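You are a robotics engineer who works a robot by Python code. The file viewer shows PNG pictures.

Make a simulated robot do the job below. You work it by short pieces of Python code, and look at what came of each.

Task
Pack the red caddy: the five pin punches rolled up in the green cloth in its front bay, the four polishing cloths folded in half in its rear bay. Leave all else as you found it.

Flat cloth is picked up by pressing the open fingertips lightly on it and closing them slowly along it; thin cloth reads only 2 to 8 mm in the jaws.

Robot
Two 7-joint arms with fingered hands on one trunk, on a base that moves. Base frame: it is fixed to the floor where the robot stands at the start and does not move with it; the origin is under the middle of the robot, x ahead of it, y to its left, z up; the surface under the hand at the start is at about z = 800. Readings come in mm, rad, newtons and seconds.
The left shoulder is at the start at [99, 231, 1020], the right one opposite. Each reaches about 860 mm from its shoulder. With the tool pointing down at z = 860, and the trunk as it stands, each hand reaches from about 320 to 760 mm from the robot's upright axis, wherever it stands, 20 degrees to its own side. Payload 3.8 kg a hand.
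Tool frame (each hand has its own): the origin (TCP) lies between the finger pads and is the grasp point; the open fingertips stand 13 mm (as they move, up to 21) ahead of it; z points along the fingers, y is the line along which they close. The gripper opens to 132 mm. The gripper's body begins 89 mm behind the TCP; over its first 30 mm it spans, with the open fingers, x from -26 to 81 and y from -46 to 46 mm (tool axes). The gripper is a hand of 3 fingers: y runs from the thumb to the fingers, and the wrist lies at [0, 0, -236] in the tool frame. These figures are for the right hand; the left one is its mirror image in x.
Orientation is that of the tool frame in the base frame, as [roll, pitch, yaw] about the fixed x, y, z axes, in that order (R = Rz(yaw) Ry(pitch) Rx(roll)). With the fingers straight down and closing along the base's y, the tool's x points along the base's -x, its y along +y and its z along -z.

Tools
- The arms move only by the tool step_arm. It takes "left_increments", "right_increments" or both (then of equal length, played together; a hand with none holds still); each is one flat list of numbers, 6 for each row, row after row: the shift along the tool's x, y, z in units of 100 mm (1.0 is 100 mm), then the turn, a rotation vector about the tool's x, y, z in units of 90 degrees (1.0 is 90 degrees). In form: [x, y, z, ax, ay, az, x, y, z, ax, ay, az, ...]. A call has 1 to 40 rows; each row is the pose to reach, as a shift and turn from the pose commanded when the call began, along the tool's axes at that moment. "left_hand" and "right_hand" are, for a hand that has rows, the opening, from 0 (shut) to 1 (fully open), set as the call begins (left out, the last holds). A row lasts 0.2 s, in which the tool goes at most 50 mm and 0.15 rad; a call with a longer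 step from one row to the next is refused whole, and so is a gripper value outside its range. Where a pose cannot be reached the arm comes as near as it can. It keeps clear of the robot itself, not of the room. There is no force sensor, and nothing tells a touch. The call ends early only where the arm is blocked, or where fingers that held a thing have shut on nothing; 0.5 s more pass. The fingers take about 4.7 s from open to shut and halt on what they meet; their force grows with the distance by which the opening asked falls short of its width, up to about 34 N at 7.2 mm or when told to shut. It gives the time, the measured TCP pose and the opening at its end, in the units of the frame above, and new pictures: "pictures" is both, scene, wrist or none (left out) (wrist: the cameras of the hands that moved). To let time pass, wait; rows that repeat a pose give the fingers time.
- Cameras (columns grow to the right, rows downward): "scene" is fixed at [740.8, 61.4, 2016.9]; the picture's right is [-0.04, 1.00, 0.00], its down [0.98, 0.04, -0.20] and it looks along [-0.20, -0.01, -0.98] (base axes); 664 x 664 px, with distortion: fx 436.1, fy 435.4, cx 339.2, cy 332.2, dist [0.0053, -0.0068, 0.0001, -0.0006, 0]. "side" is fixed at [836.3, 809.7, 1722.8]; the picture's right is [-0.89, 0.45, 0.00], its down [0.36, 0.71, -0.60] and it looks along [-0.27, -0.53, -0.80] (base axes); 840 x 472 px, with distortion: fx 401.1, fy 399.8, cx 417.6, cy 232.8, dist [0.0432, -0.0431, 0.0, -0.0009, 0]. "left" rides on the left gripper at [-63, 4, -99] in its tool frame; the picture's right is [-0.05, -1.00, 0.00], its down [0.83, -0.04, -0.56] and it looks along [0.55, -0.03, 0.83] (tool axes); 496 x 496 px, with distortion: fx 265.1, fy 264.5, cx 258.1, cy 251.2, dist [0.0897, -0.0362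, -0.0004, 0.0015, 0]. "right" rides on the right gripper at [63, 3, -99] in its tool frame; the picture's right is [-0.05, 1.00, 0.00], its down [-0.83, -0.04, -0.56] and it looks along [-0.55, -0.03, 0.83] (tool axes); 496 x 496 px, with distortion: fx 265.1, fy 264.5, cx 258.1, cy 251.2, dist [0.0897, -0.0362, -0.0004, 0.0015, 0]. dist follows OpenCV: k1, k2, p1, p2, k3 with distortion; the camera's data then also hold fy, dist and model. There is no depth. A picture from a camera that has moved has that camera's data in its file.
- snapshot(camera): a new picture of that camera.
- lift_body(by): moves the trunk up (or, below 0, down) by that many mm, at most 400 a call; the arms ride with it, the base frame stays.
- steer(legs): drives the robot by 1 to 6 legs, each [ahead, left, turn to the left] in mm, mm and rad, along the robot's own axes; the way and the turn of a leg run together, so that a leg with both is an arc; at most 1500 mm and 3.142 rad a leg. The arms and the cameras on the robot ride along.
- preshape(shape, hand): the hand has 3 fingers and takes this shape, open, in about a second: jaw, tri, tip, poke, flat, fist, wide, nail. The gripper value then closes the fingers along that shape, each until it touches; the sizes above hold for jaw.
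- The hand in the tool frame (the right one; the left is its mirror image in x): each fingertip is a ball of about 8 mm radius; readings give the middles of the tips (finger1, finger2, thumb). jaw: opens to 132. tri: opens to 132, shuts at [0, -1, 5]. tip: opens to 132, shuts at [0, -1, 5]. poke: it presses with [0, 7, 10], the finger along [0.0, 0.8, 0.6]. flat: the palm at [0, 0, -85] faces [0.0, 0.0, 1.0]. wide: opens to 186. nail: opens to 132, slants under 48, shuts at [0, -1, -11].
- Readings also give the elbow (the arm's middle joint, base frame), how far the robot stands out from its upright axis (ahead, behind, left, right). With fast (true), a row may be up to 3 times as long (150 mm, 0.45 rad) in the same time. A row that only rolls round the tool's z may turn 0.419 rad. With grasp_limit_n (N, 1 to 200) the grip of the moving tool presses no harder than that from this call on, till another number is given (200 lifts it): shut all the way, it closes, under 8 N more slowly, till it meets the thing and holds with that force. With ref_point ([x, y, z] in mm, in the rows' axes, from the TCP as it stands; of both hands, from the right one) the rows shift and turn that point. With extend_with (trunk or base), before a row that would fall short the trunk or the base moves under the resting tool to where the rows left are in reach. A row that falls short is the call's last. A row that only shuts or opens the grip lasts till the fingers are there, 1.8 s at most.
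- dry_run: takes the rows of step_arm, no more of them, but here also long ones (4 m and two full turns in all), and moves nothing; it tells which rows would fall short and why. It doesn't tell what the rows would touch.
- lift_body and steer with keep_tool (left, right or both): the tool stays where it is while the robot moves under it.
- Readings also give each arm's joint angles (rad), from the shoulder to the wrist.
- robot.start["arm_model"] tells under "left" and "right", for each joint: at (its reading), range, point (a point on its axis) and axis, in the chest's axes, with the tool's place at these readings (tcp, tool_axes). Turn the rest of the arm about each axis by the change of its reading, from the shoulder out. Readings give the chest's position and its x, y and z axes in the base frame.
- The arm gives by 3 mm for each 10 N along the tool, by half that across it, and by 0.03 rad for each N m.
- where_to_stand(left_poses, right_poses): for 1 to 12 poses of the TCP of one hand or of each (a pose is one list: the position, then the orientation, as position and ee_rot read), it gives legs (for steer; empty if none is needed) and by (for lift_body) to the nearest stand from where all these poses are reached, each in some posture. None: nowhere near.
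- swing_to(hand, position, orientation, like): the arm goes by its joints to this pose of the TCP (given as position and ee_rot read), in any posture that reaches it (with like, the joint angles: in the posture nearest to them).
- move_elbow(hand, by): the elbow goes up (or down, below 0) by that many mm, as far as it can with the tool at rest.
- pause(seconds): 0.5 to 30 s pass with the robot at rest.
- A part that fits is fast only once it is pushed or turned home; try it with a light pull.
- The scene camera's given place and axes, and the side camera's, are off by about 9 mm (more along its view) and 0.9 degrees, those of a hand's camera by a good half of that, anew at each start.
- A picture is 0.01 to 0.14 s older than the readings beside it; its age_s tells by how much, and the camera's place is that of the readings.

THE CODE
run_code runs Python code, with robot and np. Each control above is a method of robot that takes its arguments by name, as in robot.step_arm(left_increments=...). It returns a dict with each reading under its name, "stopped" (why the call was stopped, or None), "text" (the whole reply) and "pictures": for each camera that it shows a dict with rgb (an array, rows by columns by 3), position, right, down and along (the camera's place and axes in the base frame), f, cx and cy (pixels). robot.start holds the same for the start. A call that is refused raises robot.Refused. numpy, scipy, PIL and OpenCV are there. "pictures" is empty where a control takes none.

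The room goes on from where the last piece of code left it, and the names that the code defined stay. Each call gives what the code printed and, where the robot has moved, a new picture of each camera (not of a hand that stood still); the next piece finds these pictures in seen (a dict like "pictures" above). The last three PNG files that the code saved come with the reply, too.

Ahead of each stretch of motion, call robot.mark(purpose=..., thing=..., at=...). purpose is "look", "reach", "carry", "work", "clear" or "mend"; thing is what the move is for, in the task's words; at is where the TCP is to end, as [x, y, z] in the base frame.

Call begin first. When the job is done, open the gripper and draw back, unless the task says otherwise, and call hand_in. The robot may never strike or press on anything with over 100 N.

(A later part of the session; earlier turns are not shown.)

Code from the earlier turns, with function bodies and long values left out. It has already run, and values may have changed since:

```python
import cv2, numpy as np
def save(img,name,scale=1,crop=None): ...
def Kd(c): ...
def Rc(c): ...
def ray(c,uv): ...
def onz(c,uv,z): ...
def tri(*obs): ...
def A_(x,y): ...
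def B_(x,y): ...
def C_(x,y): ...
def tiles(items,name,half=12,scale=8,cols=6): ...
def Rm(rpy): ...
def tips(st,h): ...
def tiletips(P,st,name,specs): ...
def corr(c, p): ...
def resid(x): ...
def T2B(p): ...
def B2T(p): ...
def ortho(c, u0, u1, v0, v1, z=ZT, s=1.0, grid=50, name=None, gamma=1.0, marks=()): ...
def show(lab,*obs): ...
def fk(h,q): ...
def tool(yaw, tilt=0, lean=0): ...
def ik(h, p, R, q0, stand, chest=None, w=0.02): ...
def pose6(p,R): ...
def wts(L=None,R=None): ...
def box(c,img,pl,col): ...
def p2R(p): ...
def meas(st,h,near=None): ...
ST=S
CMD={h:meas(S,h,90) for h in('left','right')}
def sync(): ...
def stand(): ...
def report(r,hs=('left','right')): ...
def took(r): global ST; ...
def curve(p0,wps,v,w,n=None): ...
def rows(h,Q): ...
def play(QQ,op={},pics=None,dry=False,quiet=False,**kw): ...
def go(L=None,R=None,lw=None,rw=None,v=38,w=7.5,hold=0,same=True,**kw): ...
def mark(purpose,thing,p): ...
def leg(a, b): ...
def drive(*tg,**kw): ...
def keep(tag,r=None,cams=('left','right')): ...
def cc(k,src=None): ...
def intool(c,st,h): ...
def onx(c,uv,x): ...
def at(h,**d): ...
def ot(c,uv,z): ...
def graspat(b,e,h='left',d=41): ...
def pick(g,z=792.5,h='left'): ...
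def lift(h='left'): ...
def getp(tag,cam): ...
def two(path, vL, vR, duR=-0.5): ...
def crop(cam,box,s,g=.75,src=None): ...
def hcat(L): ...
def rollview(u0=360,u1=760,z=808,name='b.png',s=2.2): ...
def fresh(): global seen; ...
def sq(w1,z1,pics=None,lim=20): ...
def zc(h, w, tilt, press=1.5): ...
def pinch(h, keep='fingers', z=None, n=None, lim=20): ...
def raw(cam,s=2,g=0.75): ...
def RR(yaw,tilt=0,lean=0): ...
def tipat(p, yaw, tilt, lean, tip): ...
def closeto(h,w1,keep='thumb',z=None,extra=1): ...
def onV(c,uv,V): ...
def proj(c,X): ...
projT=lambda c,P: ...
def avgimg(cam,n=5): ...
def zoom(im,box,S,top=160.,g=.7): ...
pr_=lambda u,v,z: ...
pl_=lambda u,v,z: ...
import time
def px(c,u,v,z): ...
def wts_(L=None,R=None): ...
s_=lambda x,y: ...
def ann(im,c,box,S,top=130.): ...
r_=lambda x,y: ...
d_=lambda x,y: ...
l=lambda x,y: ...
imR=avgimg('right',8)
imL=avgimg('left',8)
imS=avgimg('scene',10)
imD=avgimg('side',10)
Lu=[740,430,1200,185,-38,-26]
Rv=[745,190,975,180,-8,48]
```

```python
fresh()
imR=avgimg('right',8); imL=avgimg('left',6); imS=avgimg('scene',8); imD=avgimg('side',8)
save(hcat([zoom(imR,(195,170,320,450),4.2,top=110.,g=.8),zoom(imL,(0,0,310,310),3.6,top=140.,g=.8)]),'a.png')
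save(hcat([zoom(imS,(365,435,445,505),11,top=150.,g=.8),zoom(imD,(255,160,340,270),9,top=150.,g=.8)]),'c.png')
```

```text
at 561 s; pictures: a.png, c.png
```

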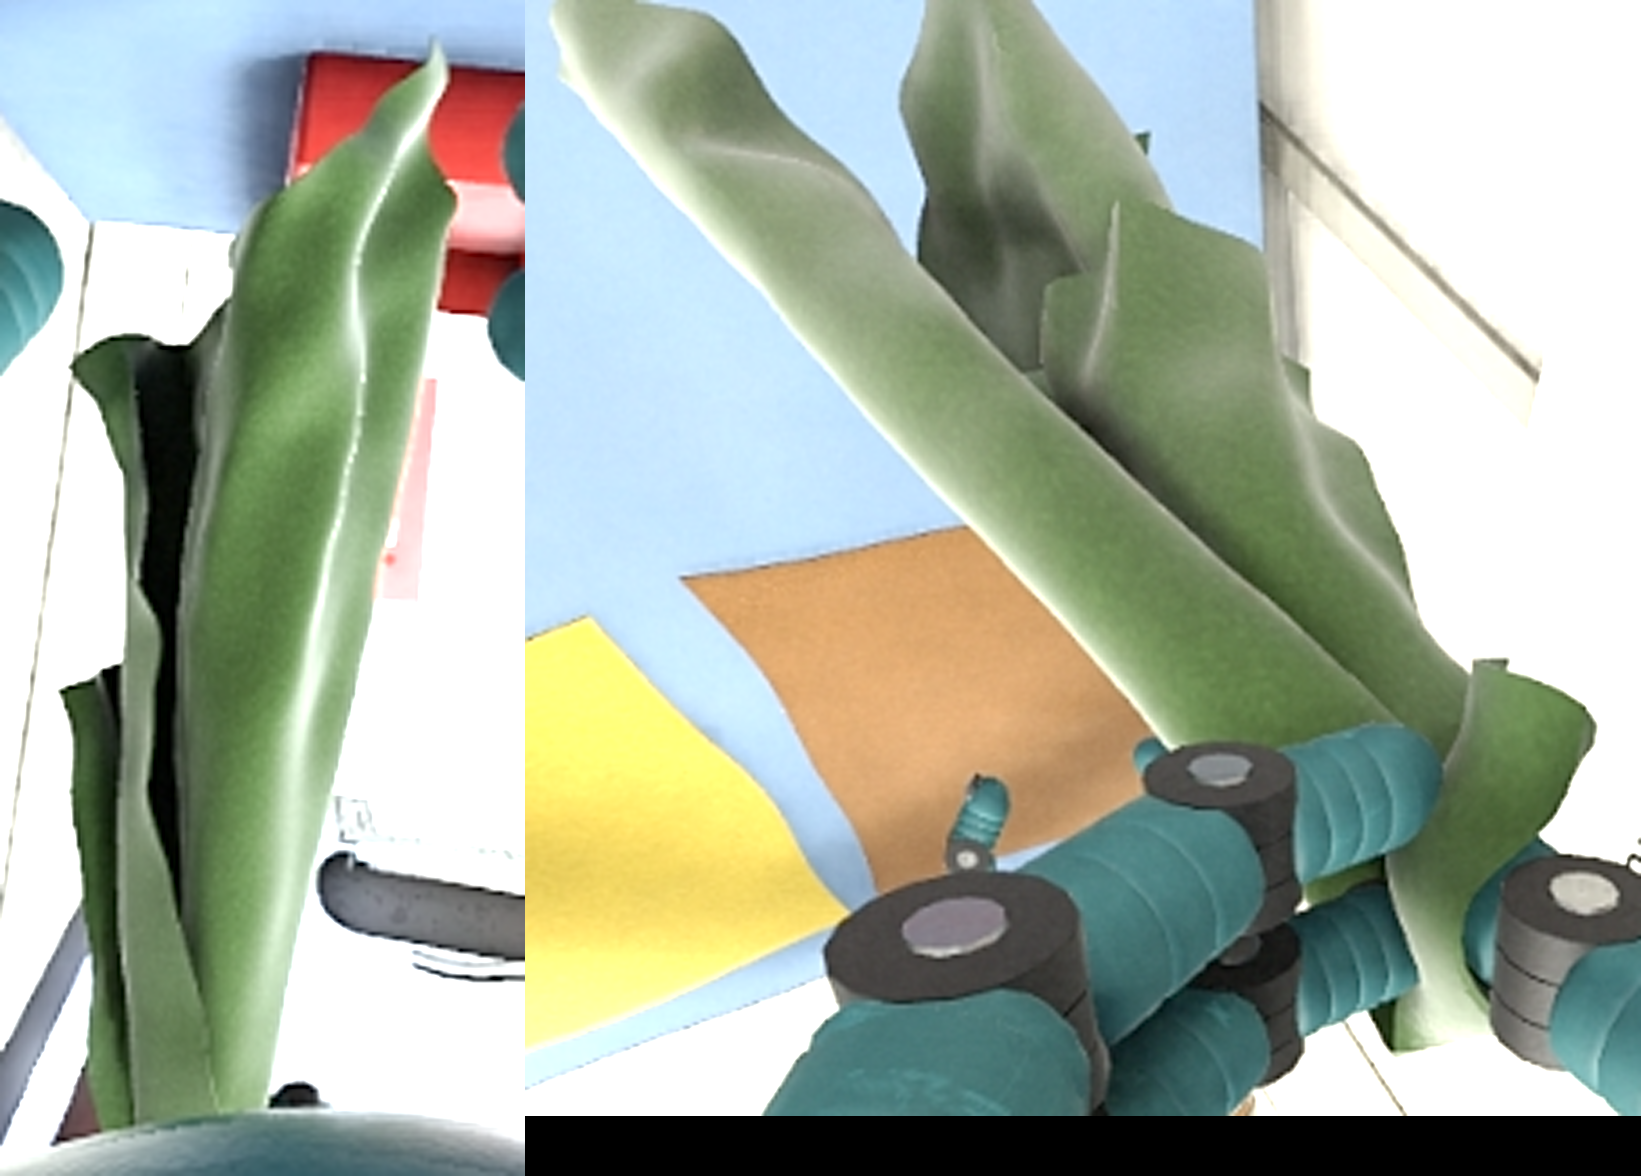

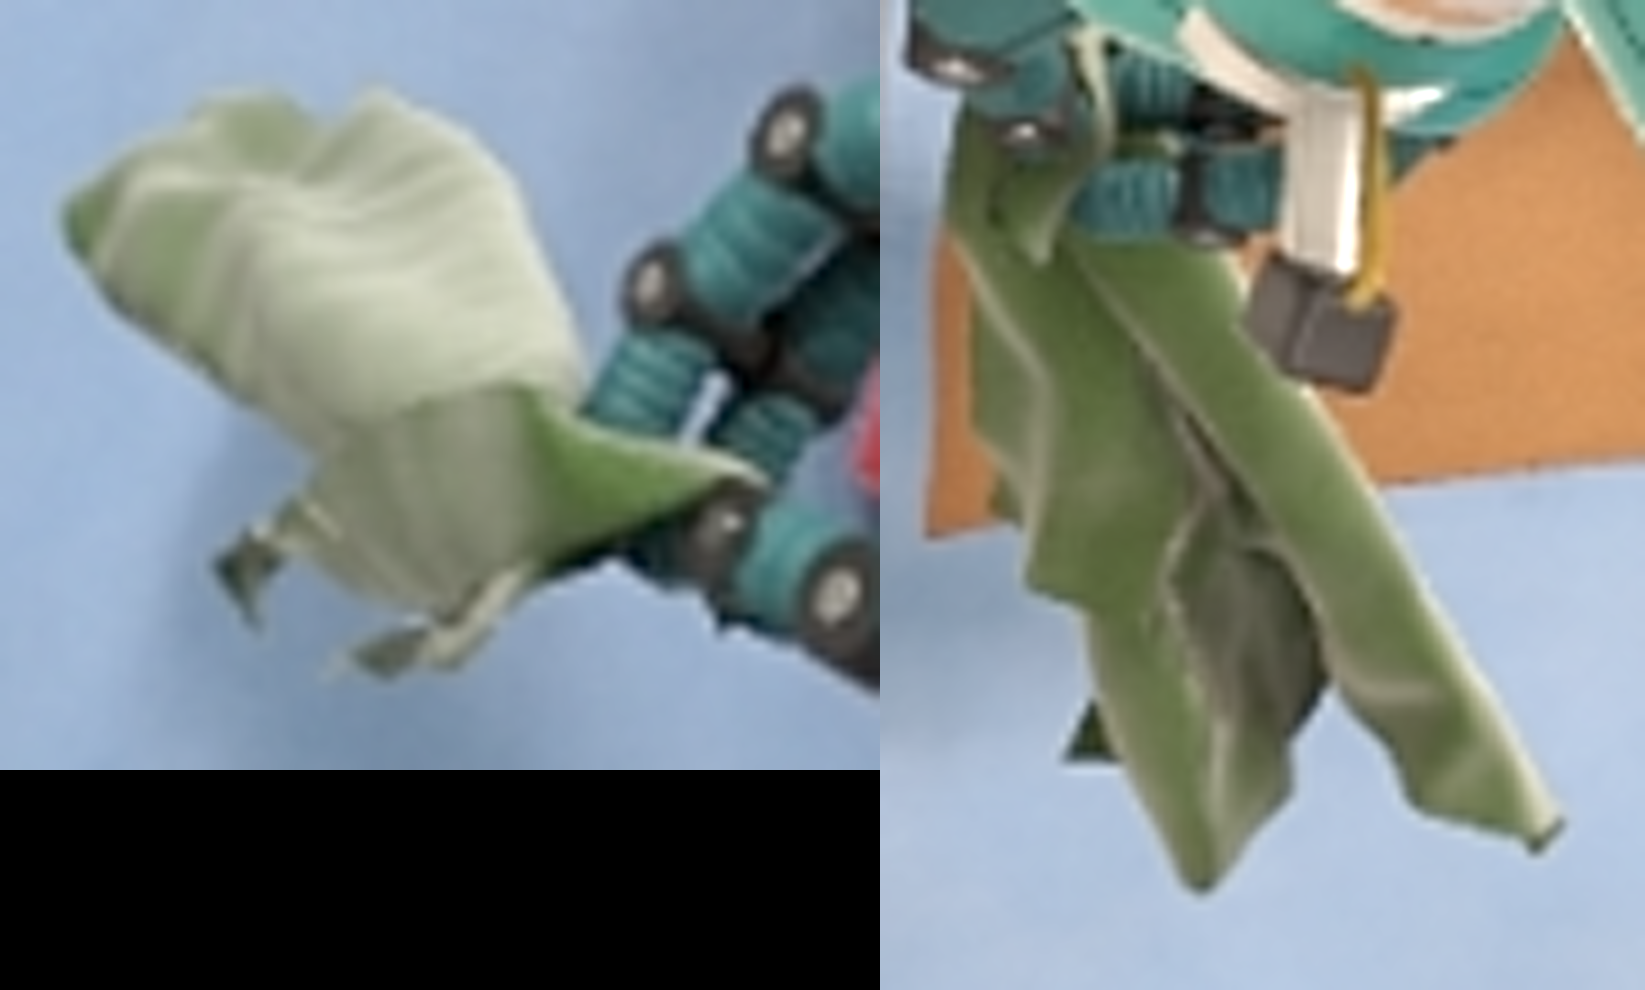

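```python
fresh()
cS,cD,cL,cR=cc('scene'),cc('side'),cc('left'),cc('right')
r_=lambda x,y:(195+x/4.2-.4,170+y/4.2-.4); l=lambda x,y:((x-525)/3.6-.36,y/3.6-.36); s_=lambda x,y:(365+x/11-.45,435+y/11-.45); d_=lambda x,y:(255+(x-880)/9-.45,160+y/9-.45)
P0=CMD['left'][:3]
for nm,obs in [('low tip',[(cR,r_(435,42)),(cD,d_(1560,825))]),('low tip L',[(cR,r_(435,42)),(cL,l(560,70))]),
  ('rear A',[(cR,r_(72,360)),(cD,d_(1065,760))]),('rear A S',[(cR,r_(72,360)),(cS,s_(258,625))]),('rear A L',[(cR,r_(72,360)),(cL,l(1150,132))]),
  ('mid',[(cR,r_(237,245)),(cD,d_(1200,890))]),('mid2',[(cR,r_(225,305)),(cD,d_(1200,890))]),
  ('rear B',[(cR,r_(62,690)),(cS,s_(325,675))]),('rear B L',[(cR,r_(62,690)),(cL,l(1310,368))]),('rear B D',[(cR,r_(62,690)),(cD,d_(995,510))]),
  ('out C',[(cL,l(1260,248)),(cD,d_(1025,580))]),('out D',[(cL,l(1115,203)),(cD,d_(1165,625))])]:
    X,res=tri(*obs); X=B2T(X); print(nm,X.round(0),res,'dist',np.linalg.norm(X-P0).round(0))
```

```text
low tip [714. 379. 861.] [2.5 2.5] dist 344.0
low tip L [707. 387. 858.] [8.2 8.2] dist 346.0
rear A [818. 407. 962.] [2.5 2.5] dist 251.0
rear A S [815. 407. 961.] [0. 0.] dist 251.0
rear A L [815. 401. 962.] [0.6 0.6] dist 251.0
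mid [784. 425. 920.] [13.5 13.5] dist 284.0
mid2 [783. 437. 937.] [9.9 9.9] dist 267.0
rear B [ 807.  408. 1058.] [2. 2.] dist 158.0
rear B L [ 804.  399. 1057.] [1.3 1.3] dist 160.0
rear B D [ 806.  405. 1059.] [2.2 2.2] dist 158.0
out C [ 805.  414. 1042.] [1.9 1.9] dist 171.0
out D [ 778.  421. 1030.] [0.4 0.4] dist 175.0
at 561 s; pictures: none, as the robot has not moved
```

```python
for nm,obs in [('S vertex',[(cS,s_(62,215)),(cR,r_(435,42))]),('S vertex2',[(cS,s_(62,215)),(cR,r_(237,245))]),('S vertex3',[(cS,s_(62,215)),(cR,r_(290,180))]),('S top1',[(cS,s_(245,92)),(cR,r_(435,42))]),('S top2',[(cS,s_(370,90)),(cR,r_(435,42))]),('S top2b',[(cS,s_(370,90)),(cR,r_(457,205))]),('S top1b',[(cS,s_(245,92)),(cR,r_(457,205))]),
   ('D2',[(cD,d_(1412,808)),(cL,l(720,22))]),('D3',[(cD,d_(1535,852)),(cL,l(552,15))]),('D4',[(cD,d_(1560,825)),(cL,l(560,70))]),('D5',[(cD,d_(1200,890)),(cL,l(985,-30))])]:
    X,res=tri(*obs); X=B2T(X); print(nm,X.round(0),res,'dist',np.linalg.norm(X-P0).round(0))
Rg=[720,392,888,180,-5,62]
go(R=[[730,280,940,180,-6,56],[722,335,912,180,-5,62]],v=26,dry=True)
```

```text
S vertex [736. 351. 876.] [17.4 17.4] dist 334.0
S vertex2 [757. 347. 934.] [6.9 6.9] dist 279.0
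S vertex3 [752. 349. 915.] [0.6 0.6] dist 296.0
S top1 [715. 387. 858.] [0.3 0.3] dist 346.0
S top2 [710. 417. 844.] [3.6 3.6] dist 357.0
S top2b [704. 409. 901.] [1.6 1.6] dist 302.0
S top1b [710. 381. 909.] [4.3 4.3] dist 297.0
D2 [734. 422. 941.] [3.2 3.2] dist 259.0
D3 [707. 416. 905.] [5.2 5.2] dist 297.0
D4 [703. 402. 896.] [4. 4.] dist 307.0
D5 [800. 415. 908.] [0.6 0.6] dist 298.0
9 rows: every row is in reach
right fingertips at the last pose, as now bent (base frame): [[755.0, 135.0, 896.0], [756.0, 147.0, 917.0], [819.0, 122.0, 913.0]]
at 561 s; pictures: scene, side
```

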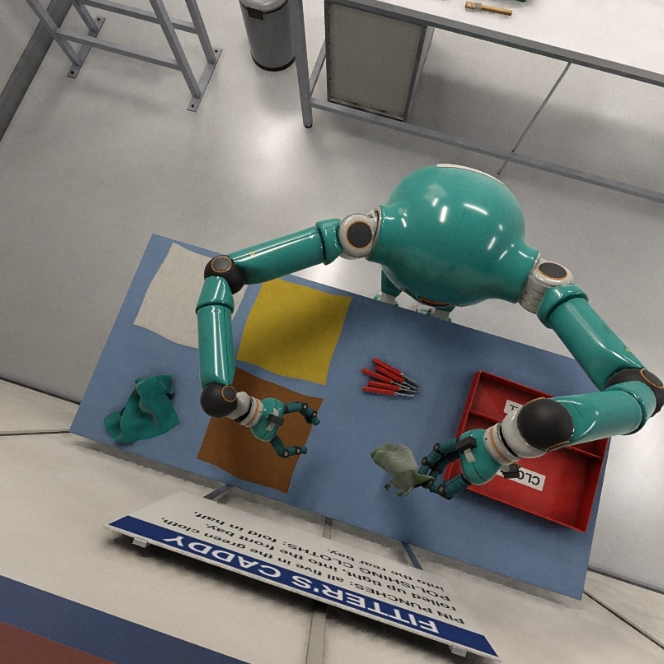

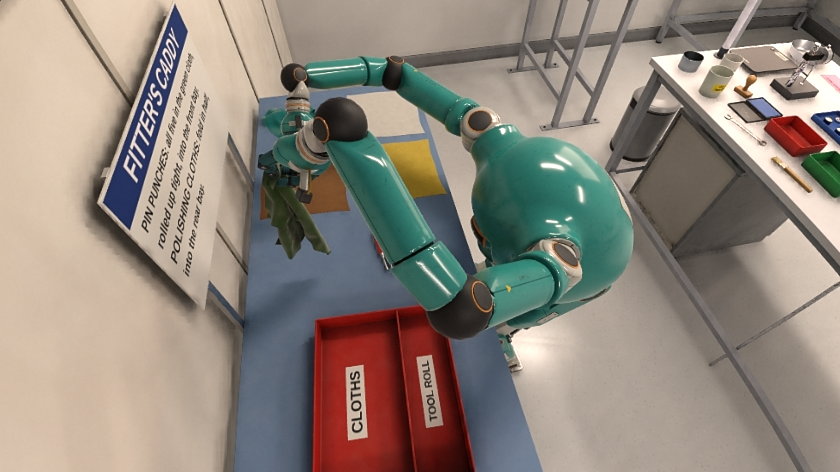

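```python
Rg=[718,392,886,180,-5,62]
mark('mend','green cloth',Rg)
go(R=[[728,280,940,180,-6,56],[720,335,912,180,-5,62],Rg],rw=44,v=26)
fresh(); im1=crop('right',(100,100,400,400),2.6,g=.55); im2=crop('side',(270,190,360,280),8,g=.6)
save(hcat([im1,im2]),'a.png')
```

```text
t 563.9 stopped None
  right [717.9 391.9 886.3 179.8  -5.3  62.2] off [-0.1 -0.1  0.3 -0.2 -0.3  0.2] w 44.0 tips [[11.6, 29.2, 4.7], [-12.4, 29.3, 4.8], [-0.1, -31.3, 4.1]]
at 564 s; pictures: scene, right, side, a.png
```

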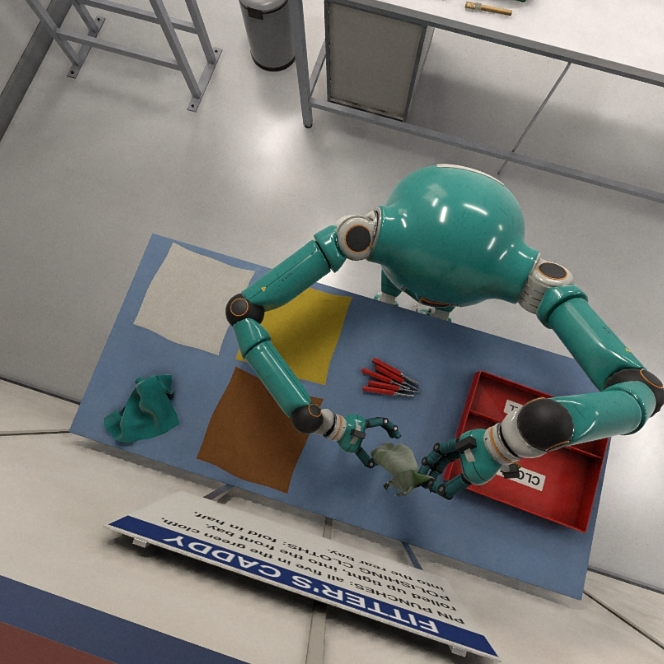

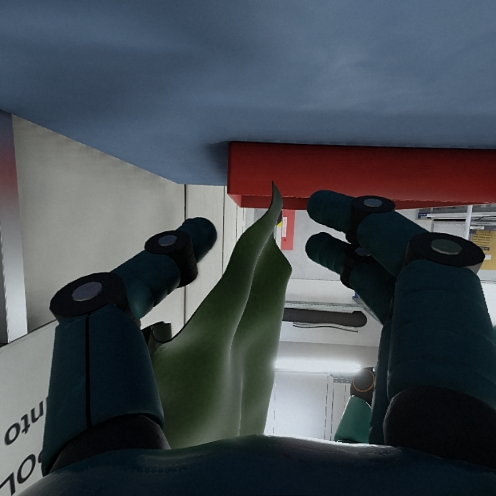

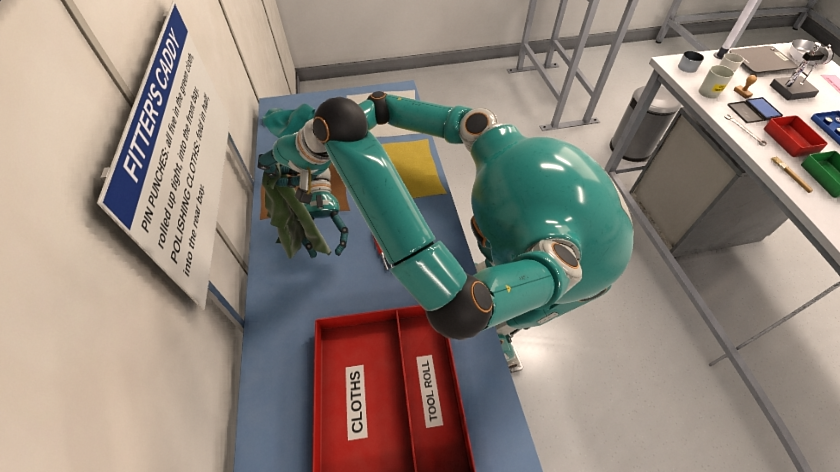

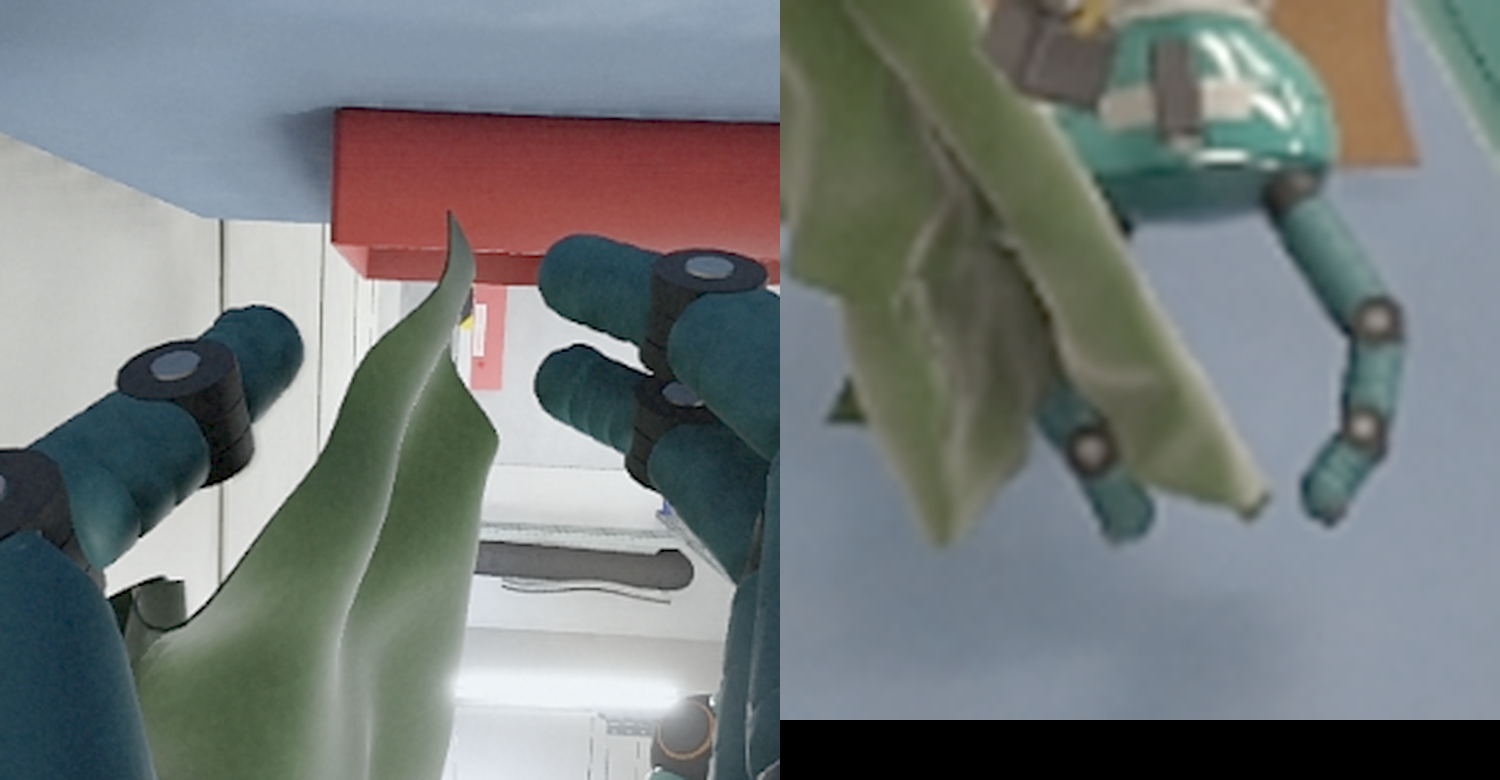

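```python
fresh(); cR2=cc('right'); q_=lambda x,y:(100+x/2.6-.3,100+y/2.6-.3)
for nm,a,b in [('tip',r_(435,42),q_(449,210)),('left vertex',r_(457,205),q_(498,440)),('bulge',r_(447,80),q_(473,275)),('notch',r_(430,140),q_(449,350)),('rear vertex',r_(378,105),q_(368,355))]:
    X,res=tri((cR,a),(cR2,b)); print(nm,B2T(X).round(0),res, 'tool',(RR(*CMD['right'][3:]).T@(B2T(X)-CMD['right'][:3])).round(0))
X,res=tri((cS,s_(245,92)),(cR2,q_(449,210))); print(B2T(X),res,(RR(*CMD['right'][3:]).T@(B2T(X)-CMD['right'][:3])).round(0))
```

```text
tip [715. 377. 863.] [1.2 1.2] tool [27.  5. -3.]
left vertex [702. 403. 902.] [0.7 0.7] tool [-21.  14.   1.]
bulge [711. 380. 872.] [1. 1.] tool [17.  9. -4.]
notch [713. 397. 885.] [0.7 0.7] tool [-1.  5.  4.]
rear vertex [728. 374. 885.] [2.9 2.9] tool [ 10. -10. -15.]
[714.23544865 386.80508515 861.5       ] [0.5 0.5] [24.  6.  7.]
at 564 s; pictures: none, as the robot has not moved
```

```python
Q=pinch('right',None); d=RR(*CMD['right'][3:])@np.array([-6,2,-2.]); Q[:,:3]+=np.minimum(1,np.arange(1,len(Q)+1)/3)[:,None]*d
play({'right':Q},{'right':0},grasp_limit_n=18)
go(R=[at('right',dv=-45,dz=18)],v=14)
fresh(); im1=crop('right',(100,100,400,400),2.6,g=.55); im2=crop('side',(260,170,360,280),7,g=.6)
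save(hcat([im1,im2]),'a.png')
```

```text
t 566.3 stopped None
  right [715.8 392.6 892.4 179.8  -5.3  62.2] off [ 0.4 -0.4  0.4 -0.2 -0.3  0.2] w 0.0 tips [[11.8, 4.0, 7.5], [-12.2, 4.8, 6.6], [0.1, -7.0, 6.2]]
t 568.1 stopped None
  right [715.5 347.7 909.7 179.8  -5.2  62.2] off [ 0.1 -0.3 -0.3 -0.2 -0.2  0.2] w 0.0 tips [[11.5, 3.2, 6.6], [-11.7, 3.3, 6.5], [0.0, -5.8, 5.2]]
at 568 s; pictures: scene, right, side, a.png
```

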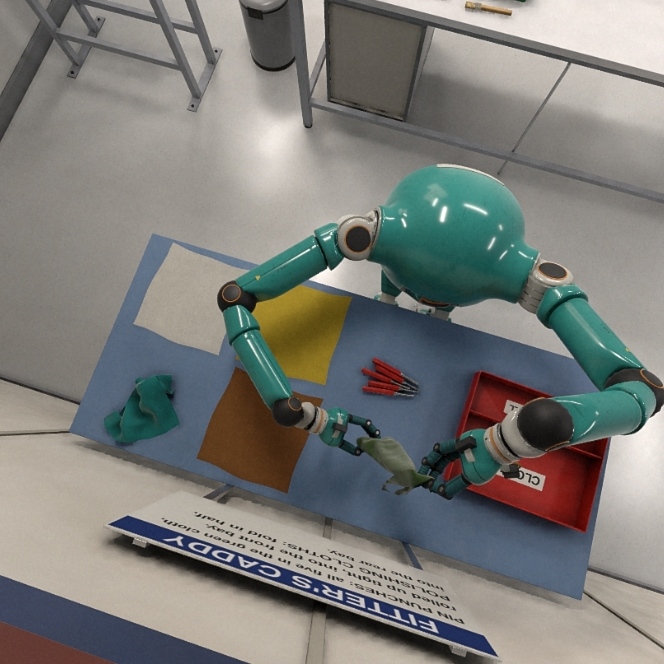

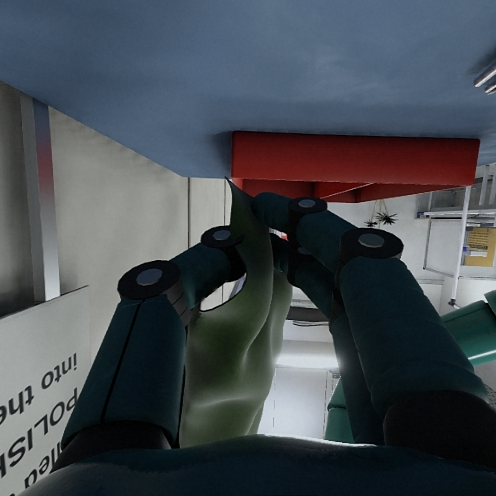

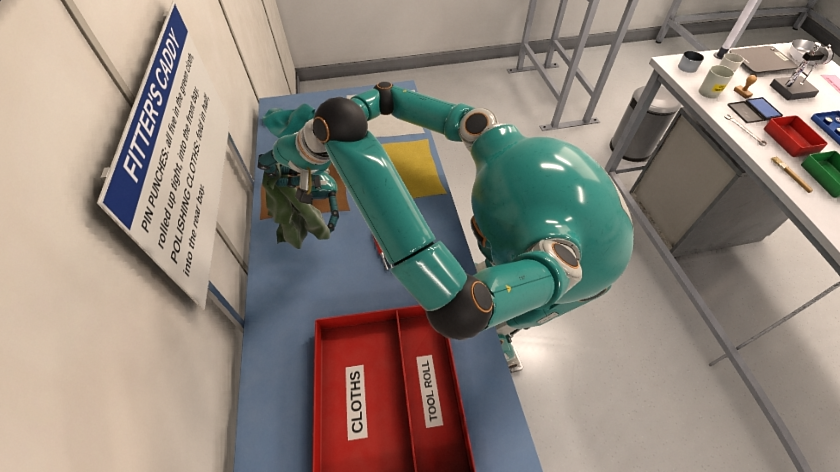

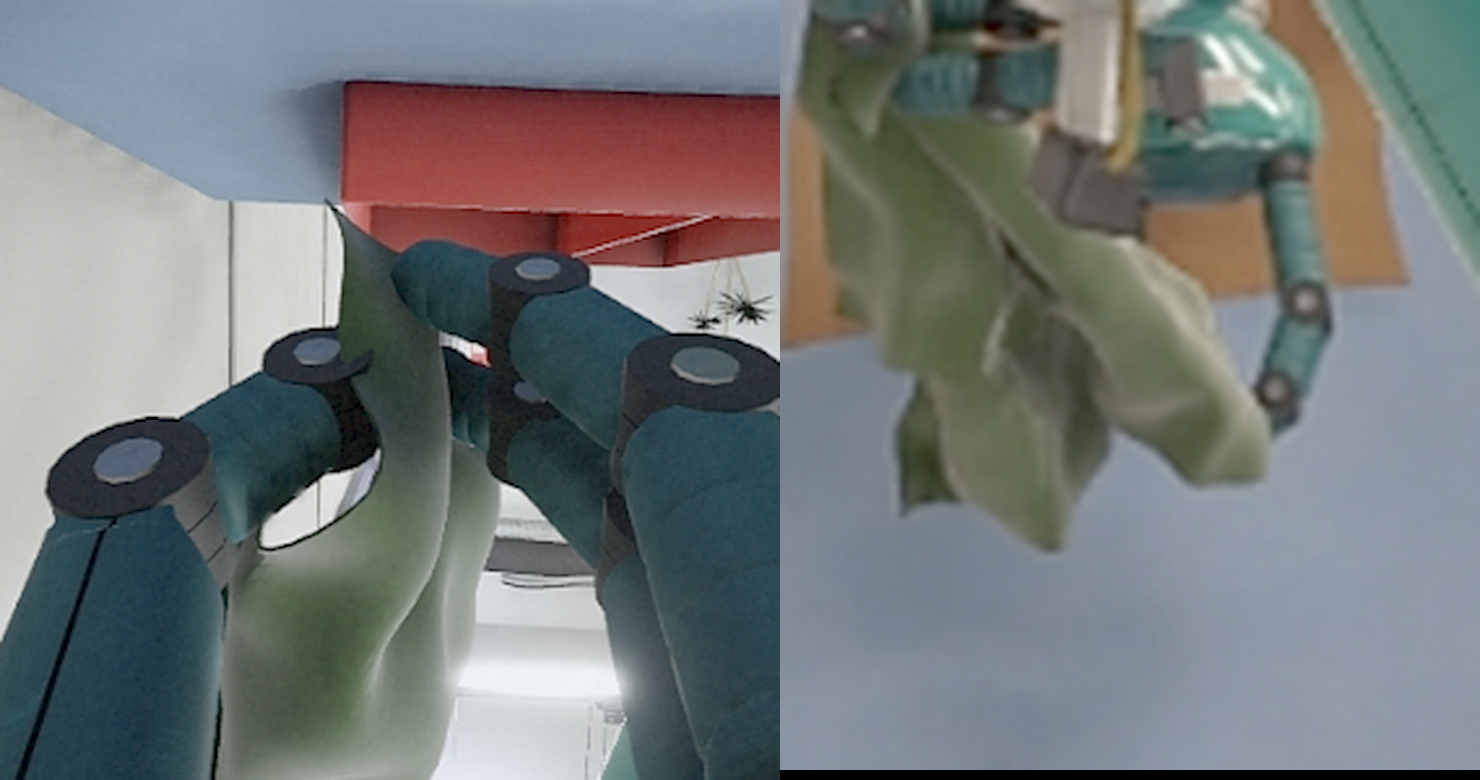

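```python
Ru=[735,335,1215,180,-38,30]; Lv=[745,575,1000,180,-8,-55]
mark('mend','green cloth',Ru)
go(L=[[745,480,1150,183,-30,-28],[748,525,1075,182,-18,-32]],R=[[722,290,965,180,-10,55],[730,275,1085,180,-24,40]],v=28,quiet=True)
go(L=[at('left',dz=4,dv=2),[748,555,1040,181,-12,-44],Lv],R=[at('right',dz=22,dv=10),[733,315,1160,180,-32,34],Ru],lw=50,v=18)
time.sleep(2)
fresh()
save(hcat([crop('left',(0,0,496,496),1.6,g=.6),crop('right',(0,0,496,496),1.6,g=.6)]),'a.png')
save(hcat([crop('scene',(330,410,490,530),6,g=.6),crop('side',(230,110,390,290),4,g=.6)]),'c.png')
```

```text
t 573.5 stopped None
  left [ 744.5  575.  1000.5  179.9   -8.1  -54.8] off [-0.5  0.   0.5 -0.1 -0.1  0.2] w 50.5 tips [[-12.0, 32.3, 5.0], [12.7, 32.9, 5.2], [-0.2, -34.1, 3.9]]
  right [ 735.   335.2 1215.   180.   -38.2   29.7] off [ 0.   0.2  0.  -0.  -0.2 -0.3] w 0.0 tips [[12.8, 1.4, 6.3], [-11.7, 3.3, 6.5], [0.0, -5.8, 5.2]]
at 577 s; pictures: scene, right, left, side, a.png, c.png
```

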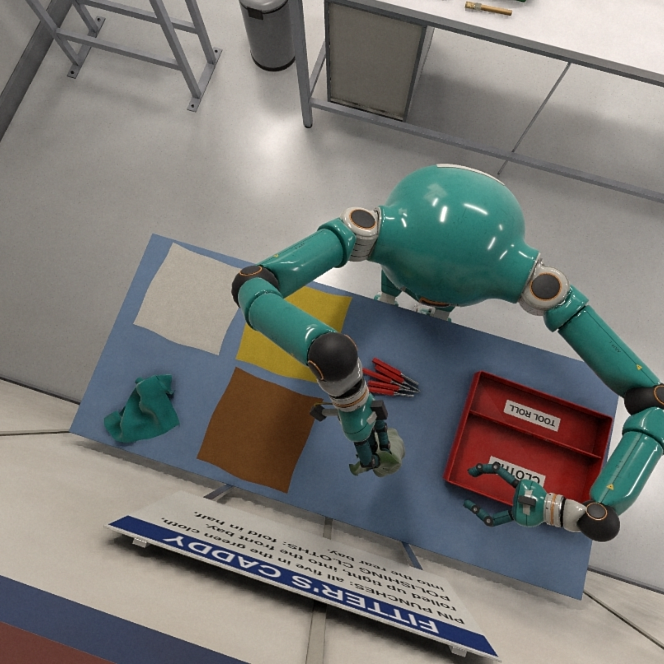

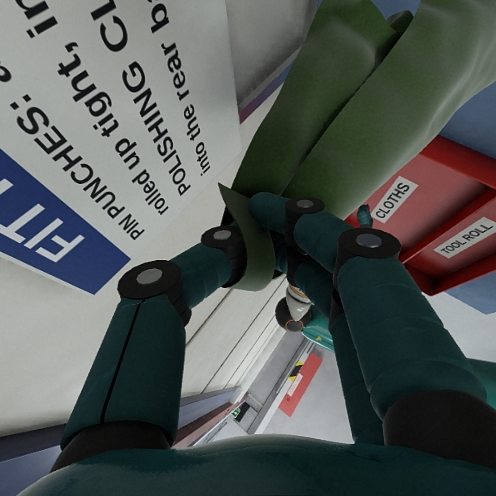

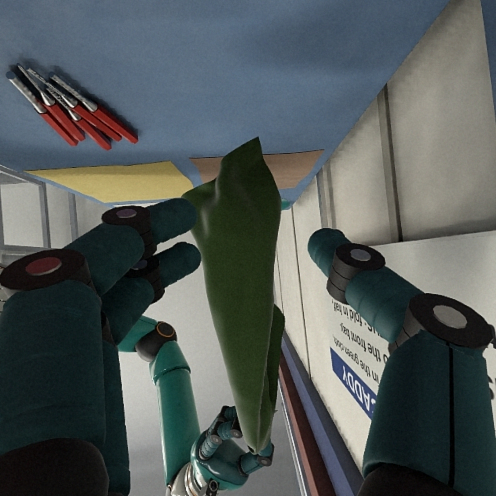

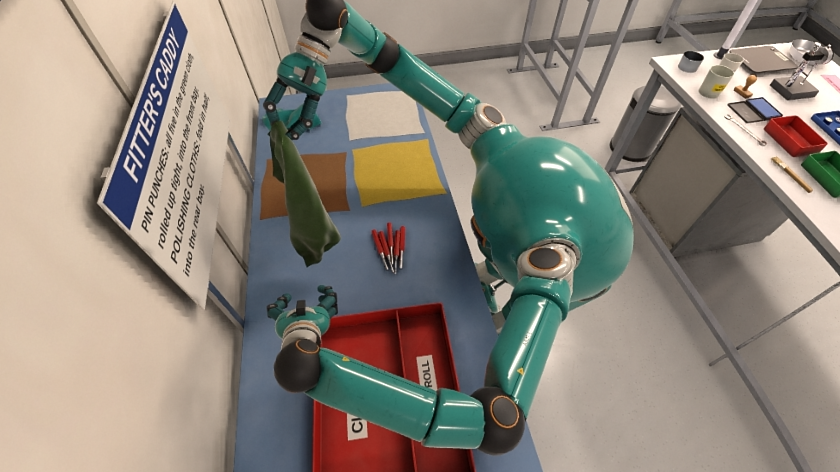

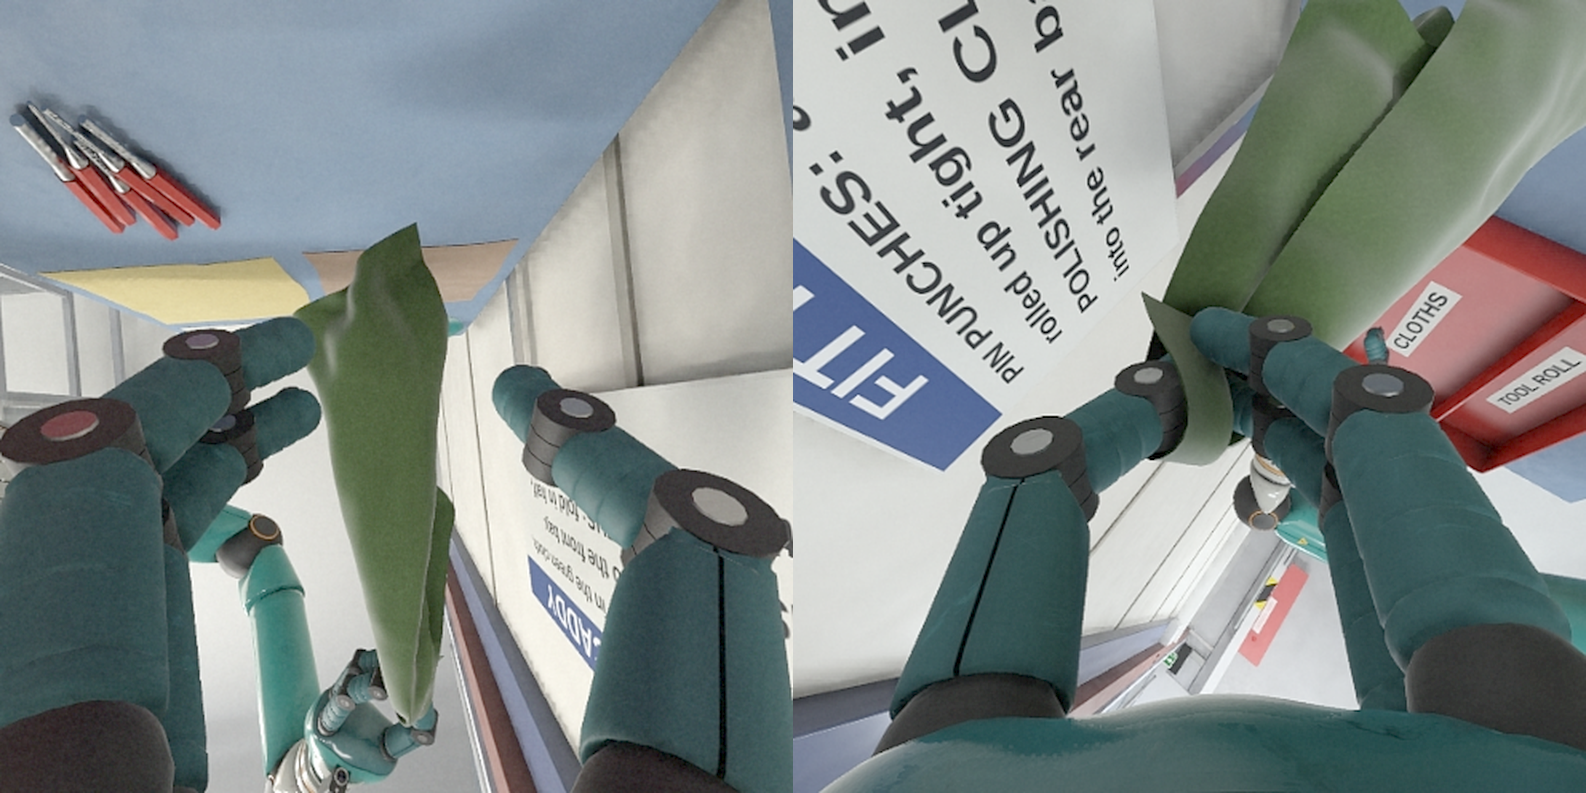

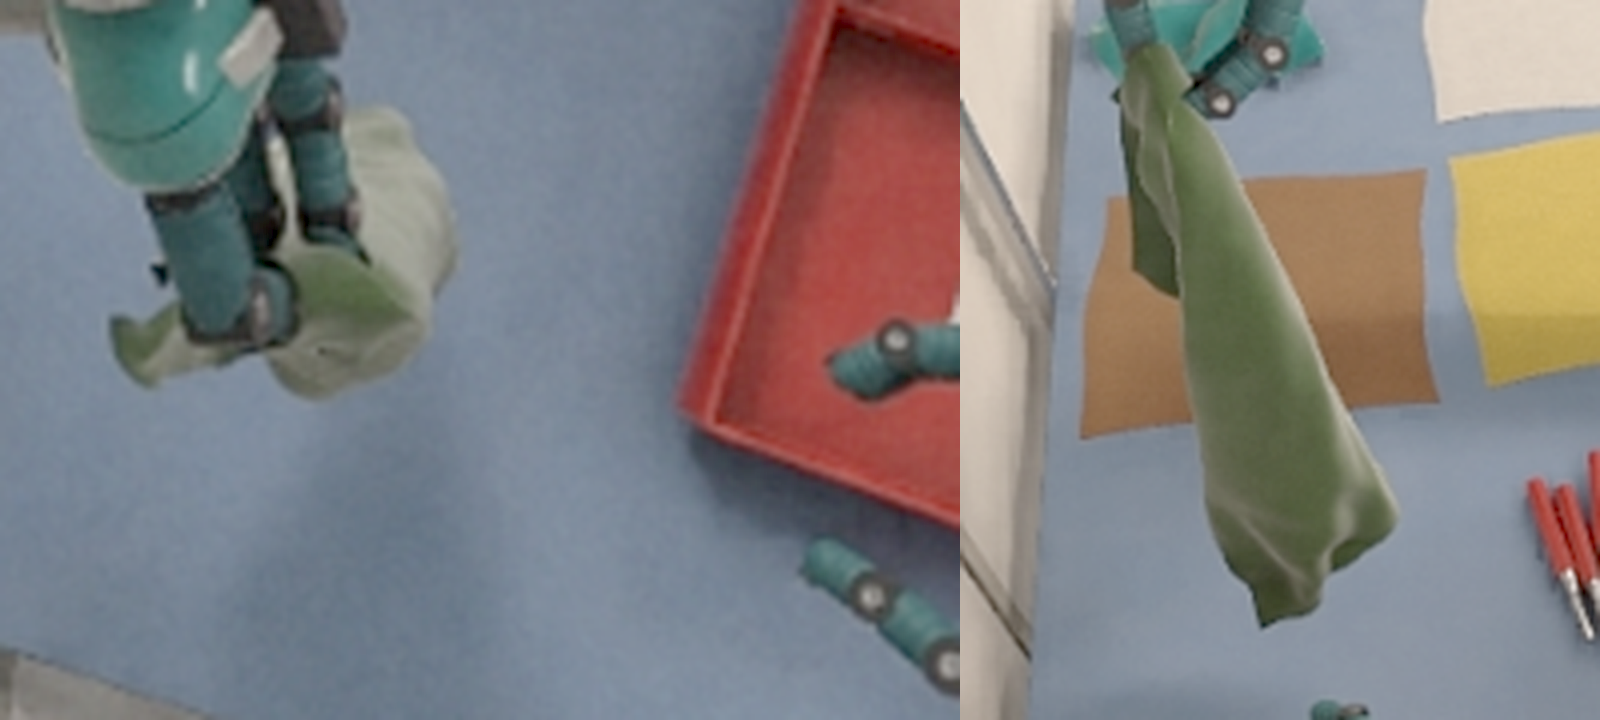

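```python
fresh()
imR=avgimg('right',6); imL=avgimg('left',8); imS=avgimg('scene',8); imD=avgimg('side',8)
save(hcat([zoom(imL,(170,125,310,490),3.3,top=90.,g=.8),zoom(imR,(190,0,496,300),3.6,top=130.,g=.8)]),'a.png')
save(hcat([zoom(imS,(340,420,415,485),11,top=150.,g=.8),zoom(imD,(255,105,350,275),6.5,top=150.,g=.8)]),'c.png')
```

```text
at 578 s; pictures: a.png, c.png
```

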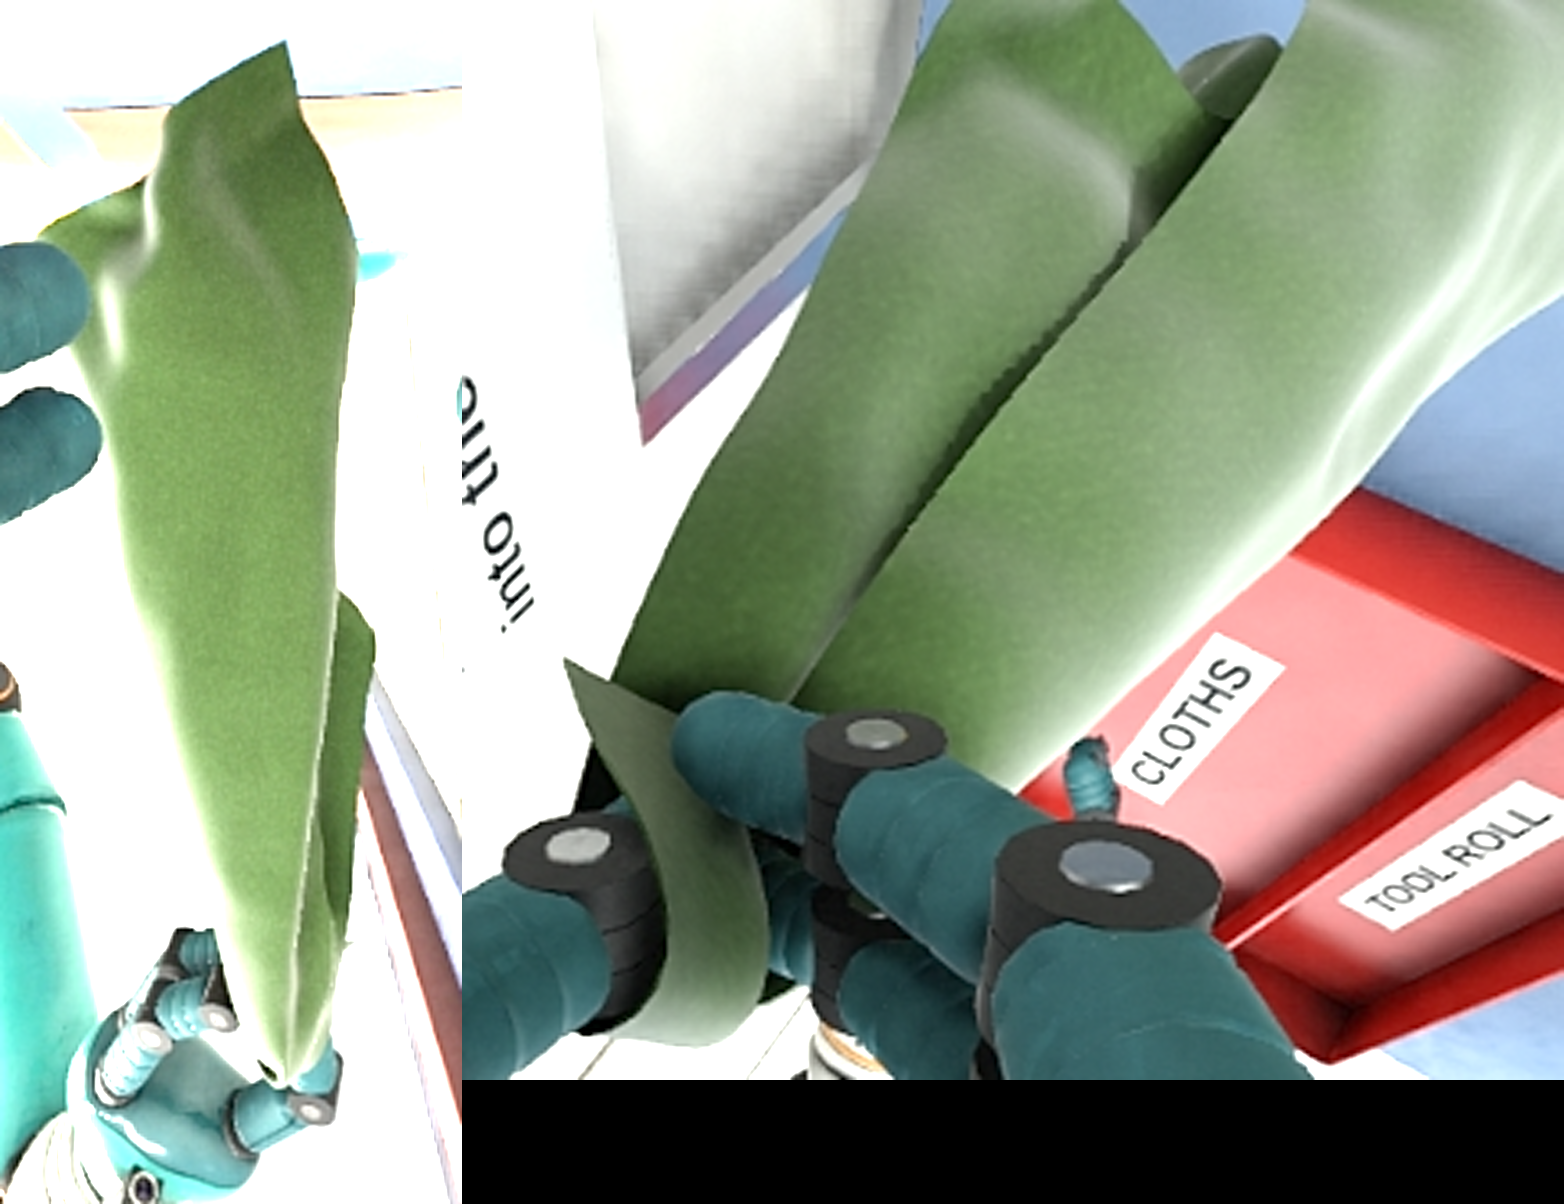

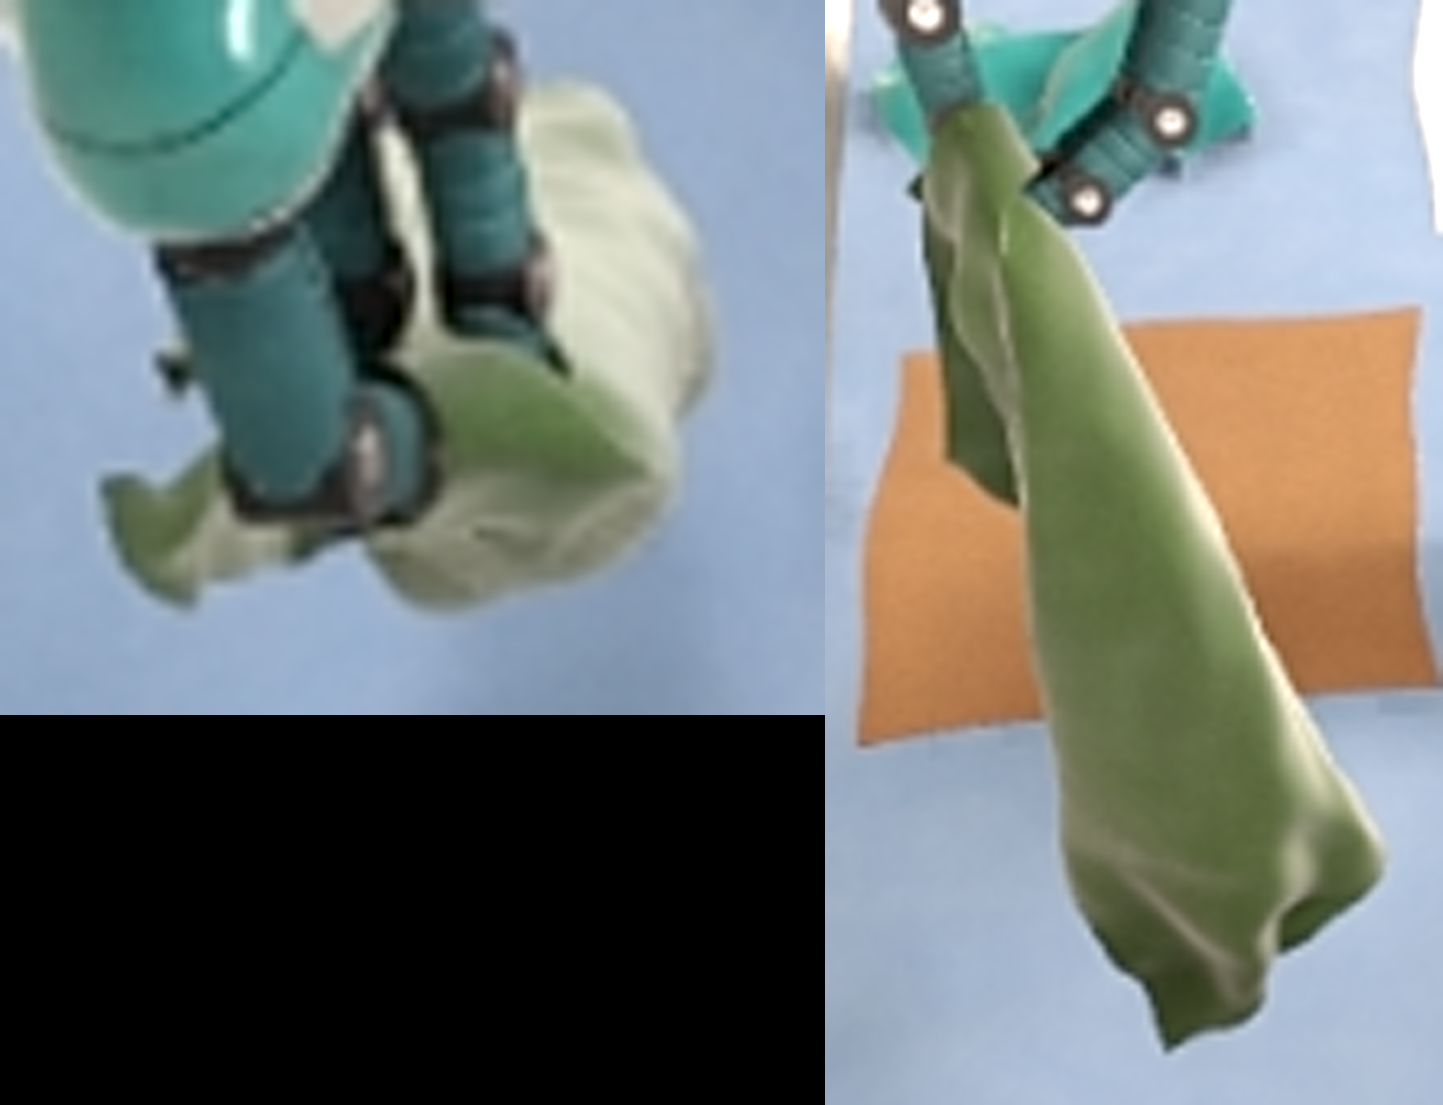

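```python
fresh()
cS,cD,cL,cR=cc('scene'),cc('side'),cc('left'),cc('right')
l=lambda x,y:(170+x/3.3-.35,125+y/3.3-.35); r_=lambda x,y:(190+(x-462)/3.6-.36,y/3.6-.36); s_=lambda x,y:(340+x/11-.45,420+y/11-.45); d_=lambda x,y:(255+(x-825)/6.5-.42,105+y/6.5-.42)
P0=CMD['right'][:3]
for nm,obs in [('low',[(cL,l(285,42)),(cD,d_(1167,1050))]),('front',[(cL,l(40,235)),(cD,d_(1385,865))]),
 ('ear a',[(cL,l(373,635)),(cD,d_(947,460))]),('ear a S',[(cS,s_(190,600)),(cD,d_(947,460))]),('ear a S2',[(cS,s_(105,480)),(cD,d_(947,460))]),('ear a LS',[(cS,s_(190,600)),(cL,l(373,635))]),
 ('ear b',[(cL,l(338,590)),(cD,d_(1018,505))]),('ear b S',[(cS,s_(105,480)),(cL,l(338,590))]),('ear b S3',[(cS,s_(105,480)),(cD,d_(1018,505))]),('ear R',[(cS,s_(105,480)),(cR,r_(1110,-8))]),('ear R2',[(cS,s_(190,600)),(cR,r_(955,-8))]),
 ('dark',[(cS,s_(165,370)),(cR,r_(1270,38))]),('dark2',[(cS,s_(165,370)),(cR,r_(567,660))])]:
    X,res=tri(*obs); X=B2T(X); print(nm,X.round(0),res,'dist',np.linalg.norm(X-P0).round(0))
```

```text
low [763. 431. 888.] [2.1 2.1] dist 342.0
front [674. 391. 928.] [0.1 0.1] dist 299.0
ear a [ 784.  318. 1093.] [3.6 3.6] dist 133.0
ear a S [ 787.  320. 1094.] [0. 0.] dist 132.0
ear a S2 [ 782.  301. 1078.] [9.7 9.7] dist 148.0
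ear a LS [ 784.  319. 1092.] [3.5 3.5] dist 133.0
ear b [ 769.  321. 1071.] [1.4 1.4] dist 148.0
ear b S [ 771.  299. 1075.] [2.2 2.2] dist 149.0
ear b S3 [ 775.  301. 1051.] [0.3 0.3] dist 172.0
ear R [ 769.  303. 1074.] [5.3 5.3] dist 149.0
ear R2 [ 793.  319. 1062.] [4.2 4.2] dist 164.0
dark [ 746.  307. 1066.] [5.5 5.5] dist 152.0
dark2 [ 743.  296. 1224.] [1. 1.] dist 40.0
at 578 s; pictures: none, as the robot has not moved
```

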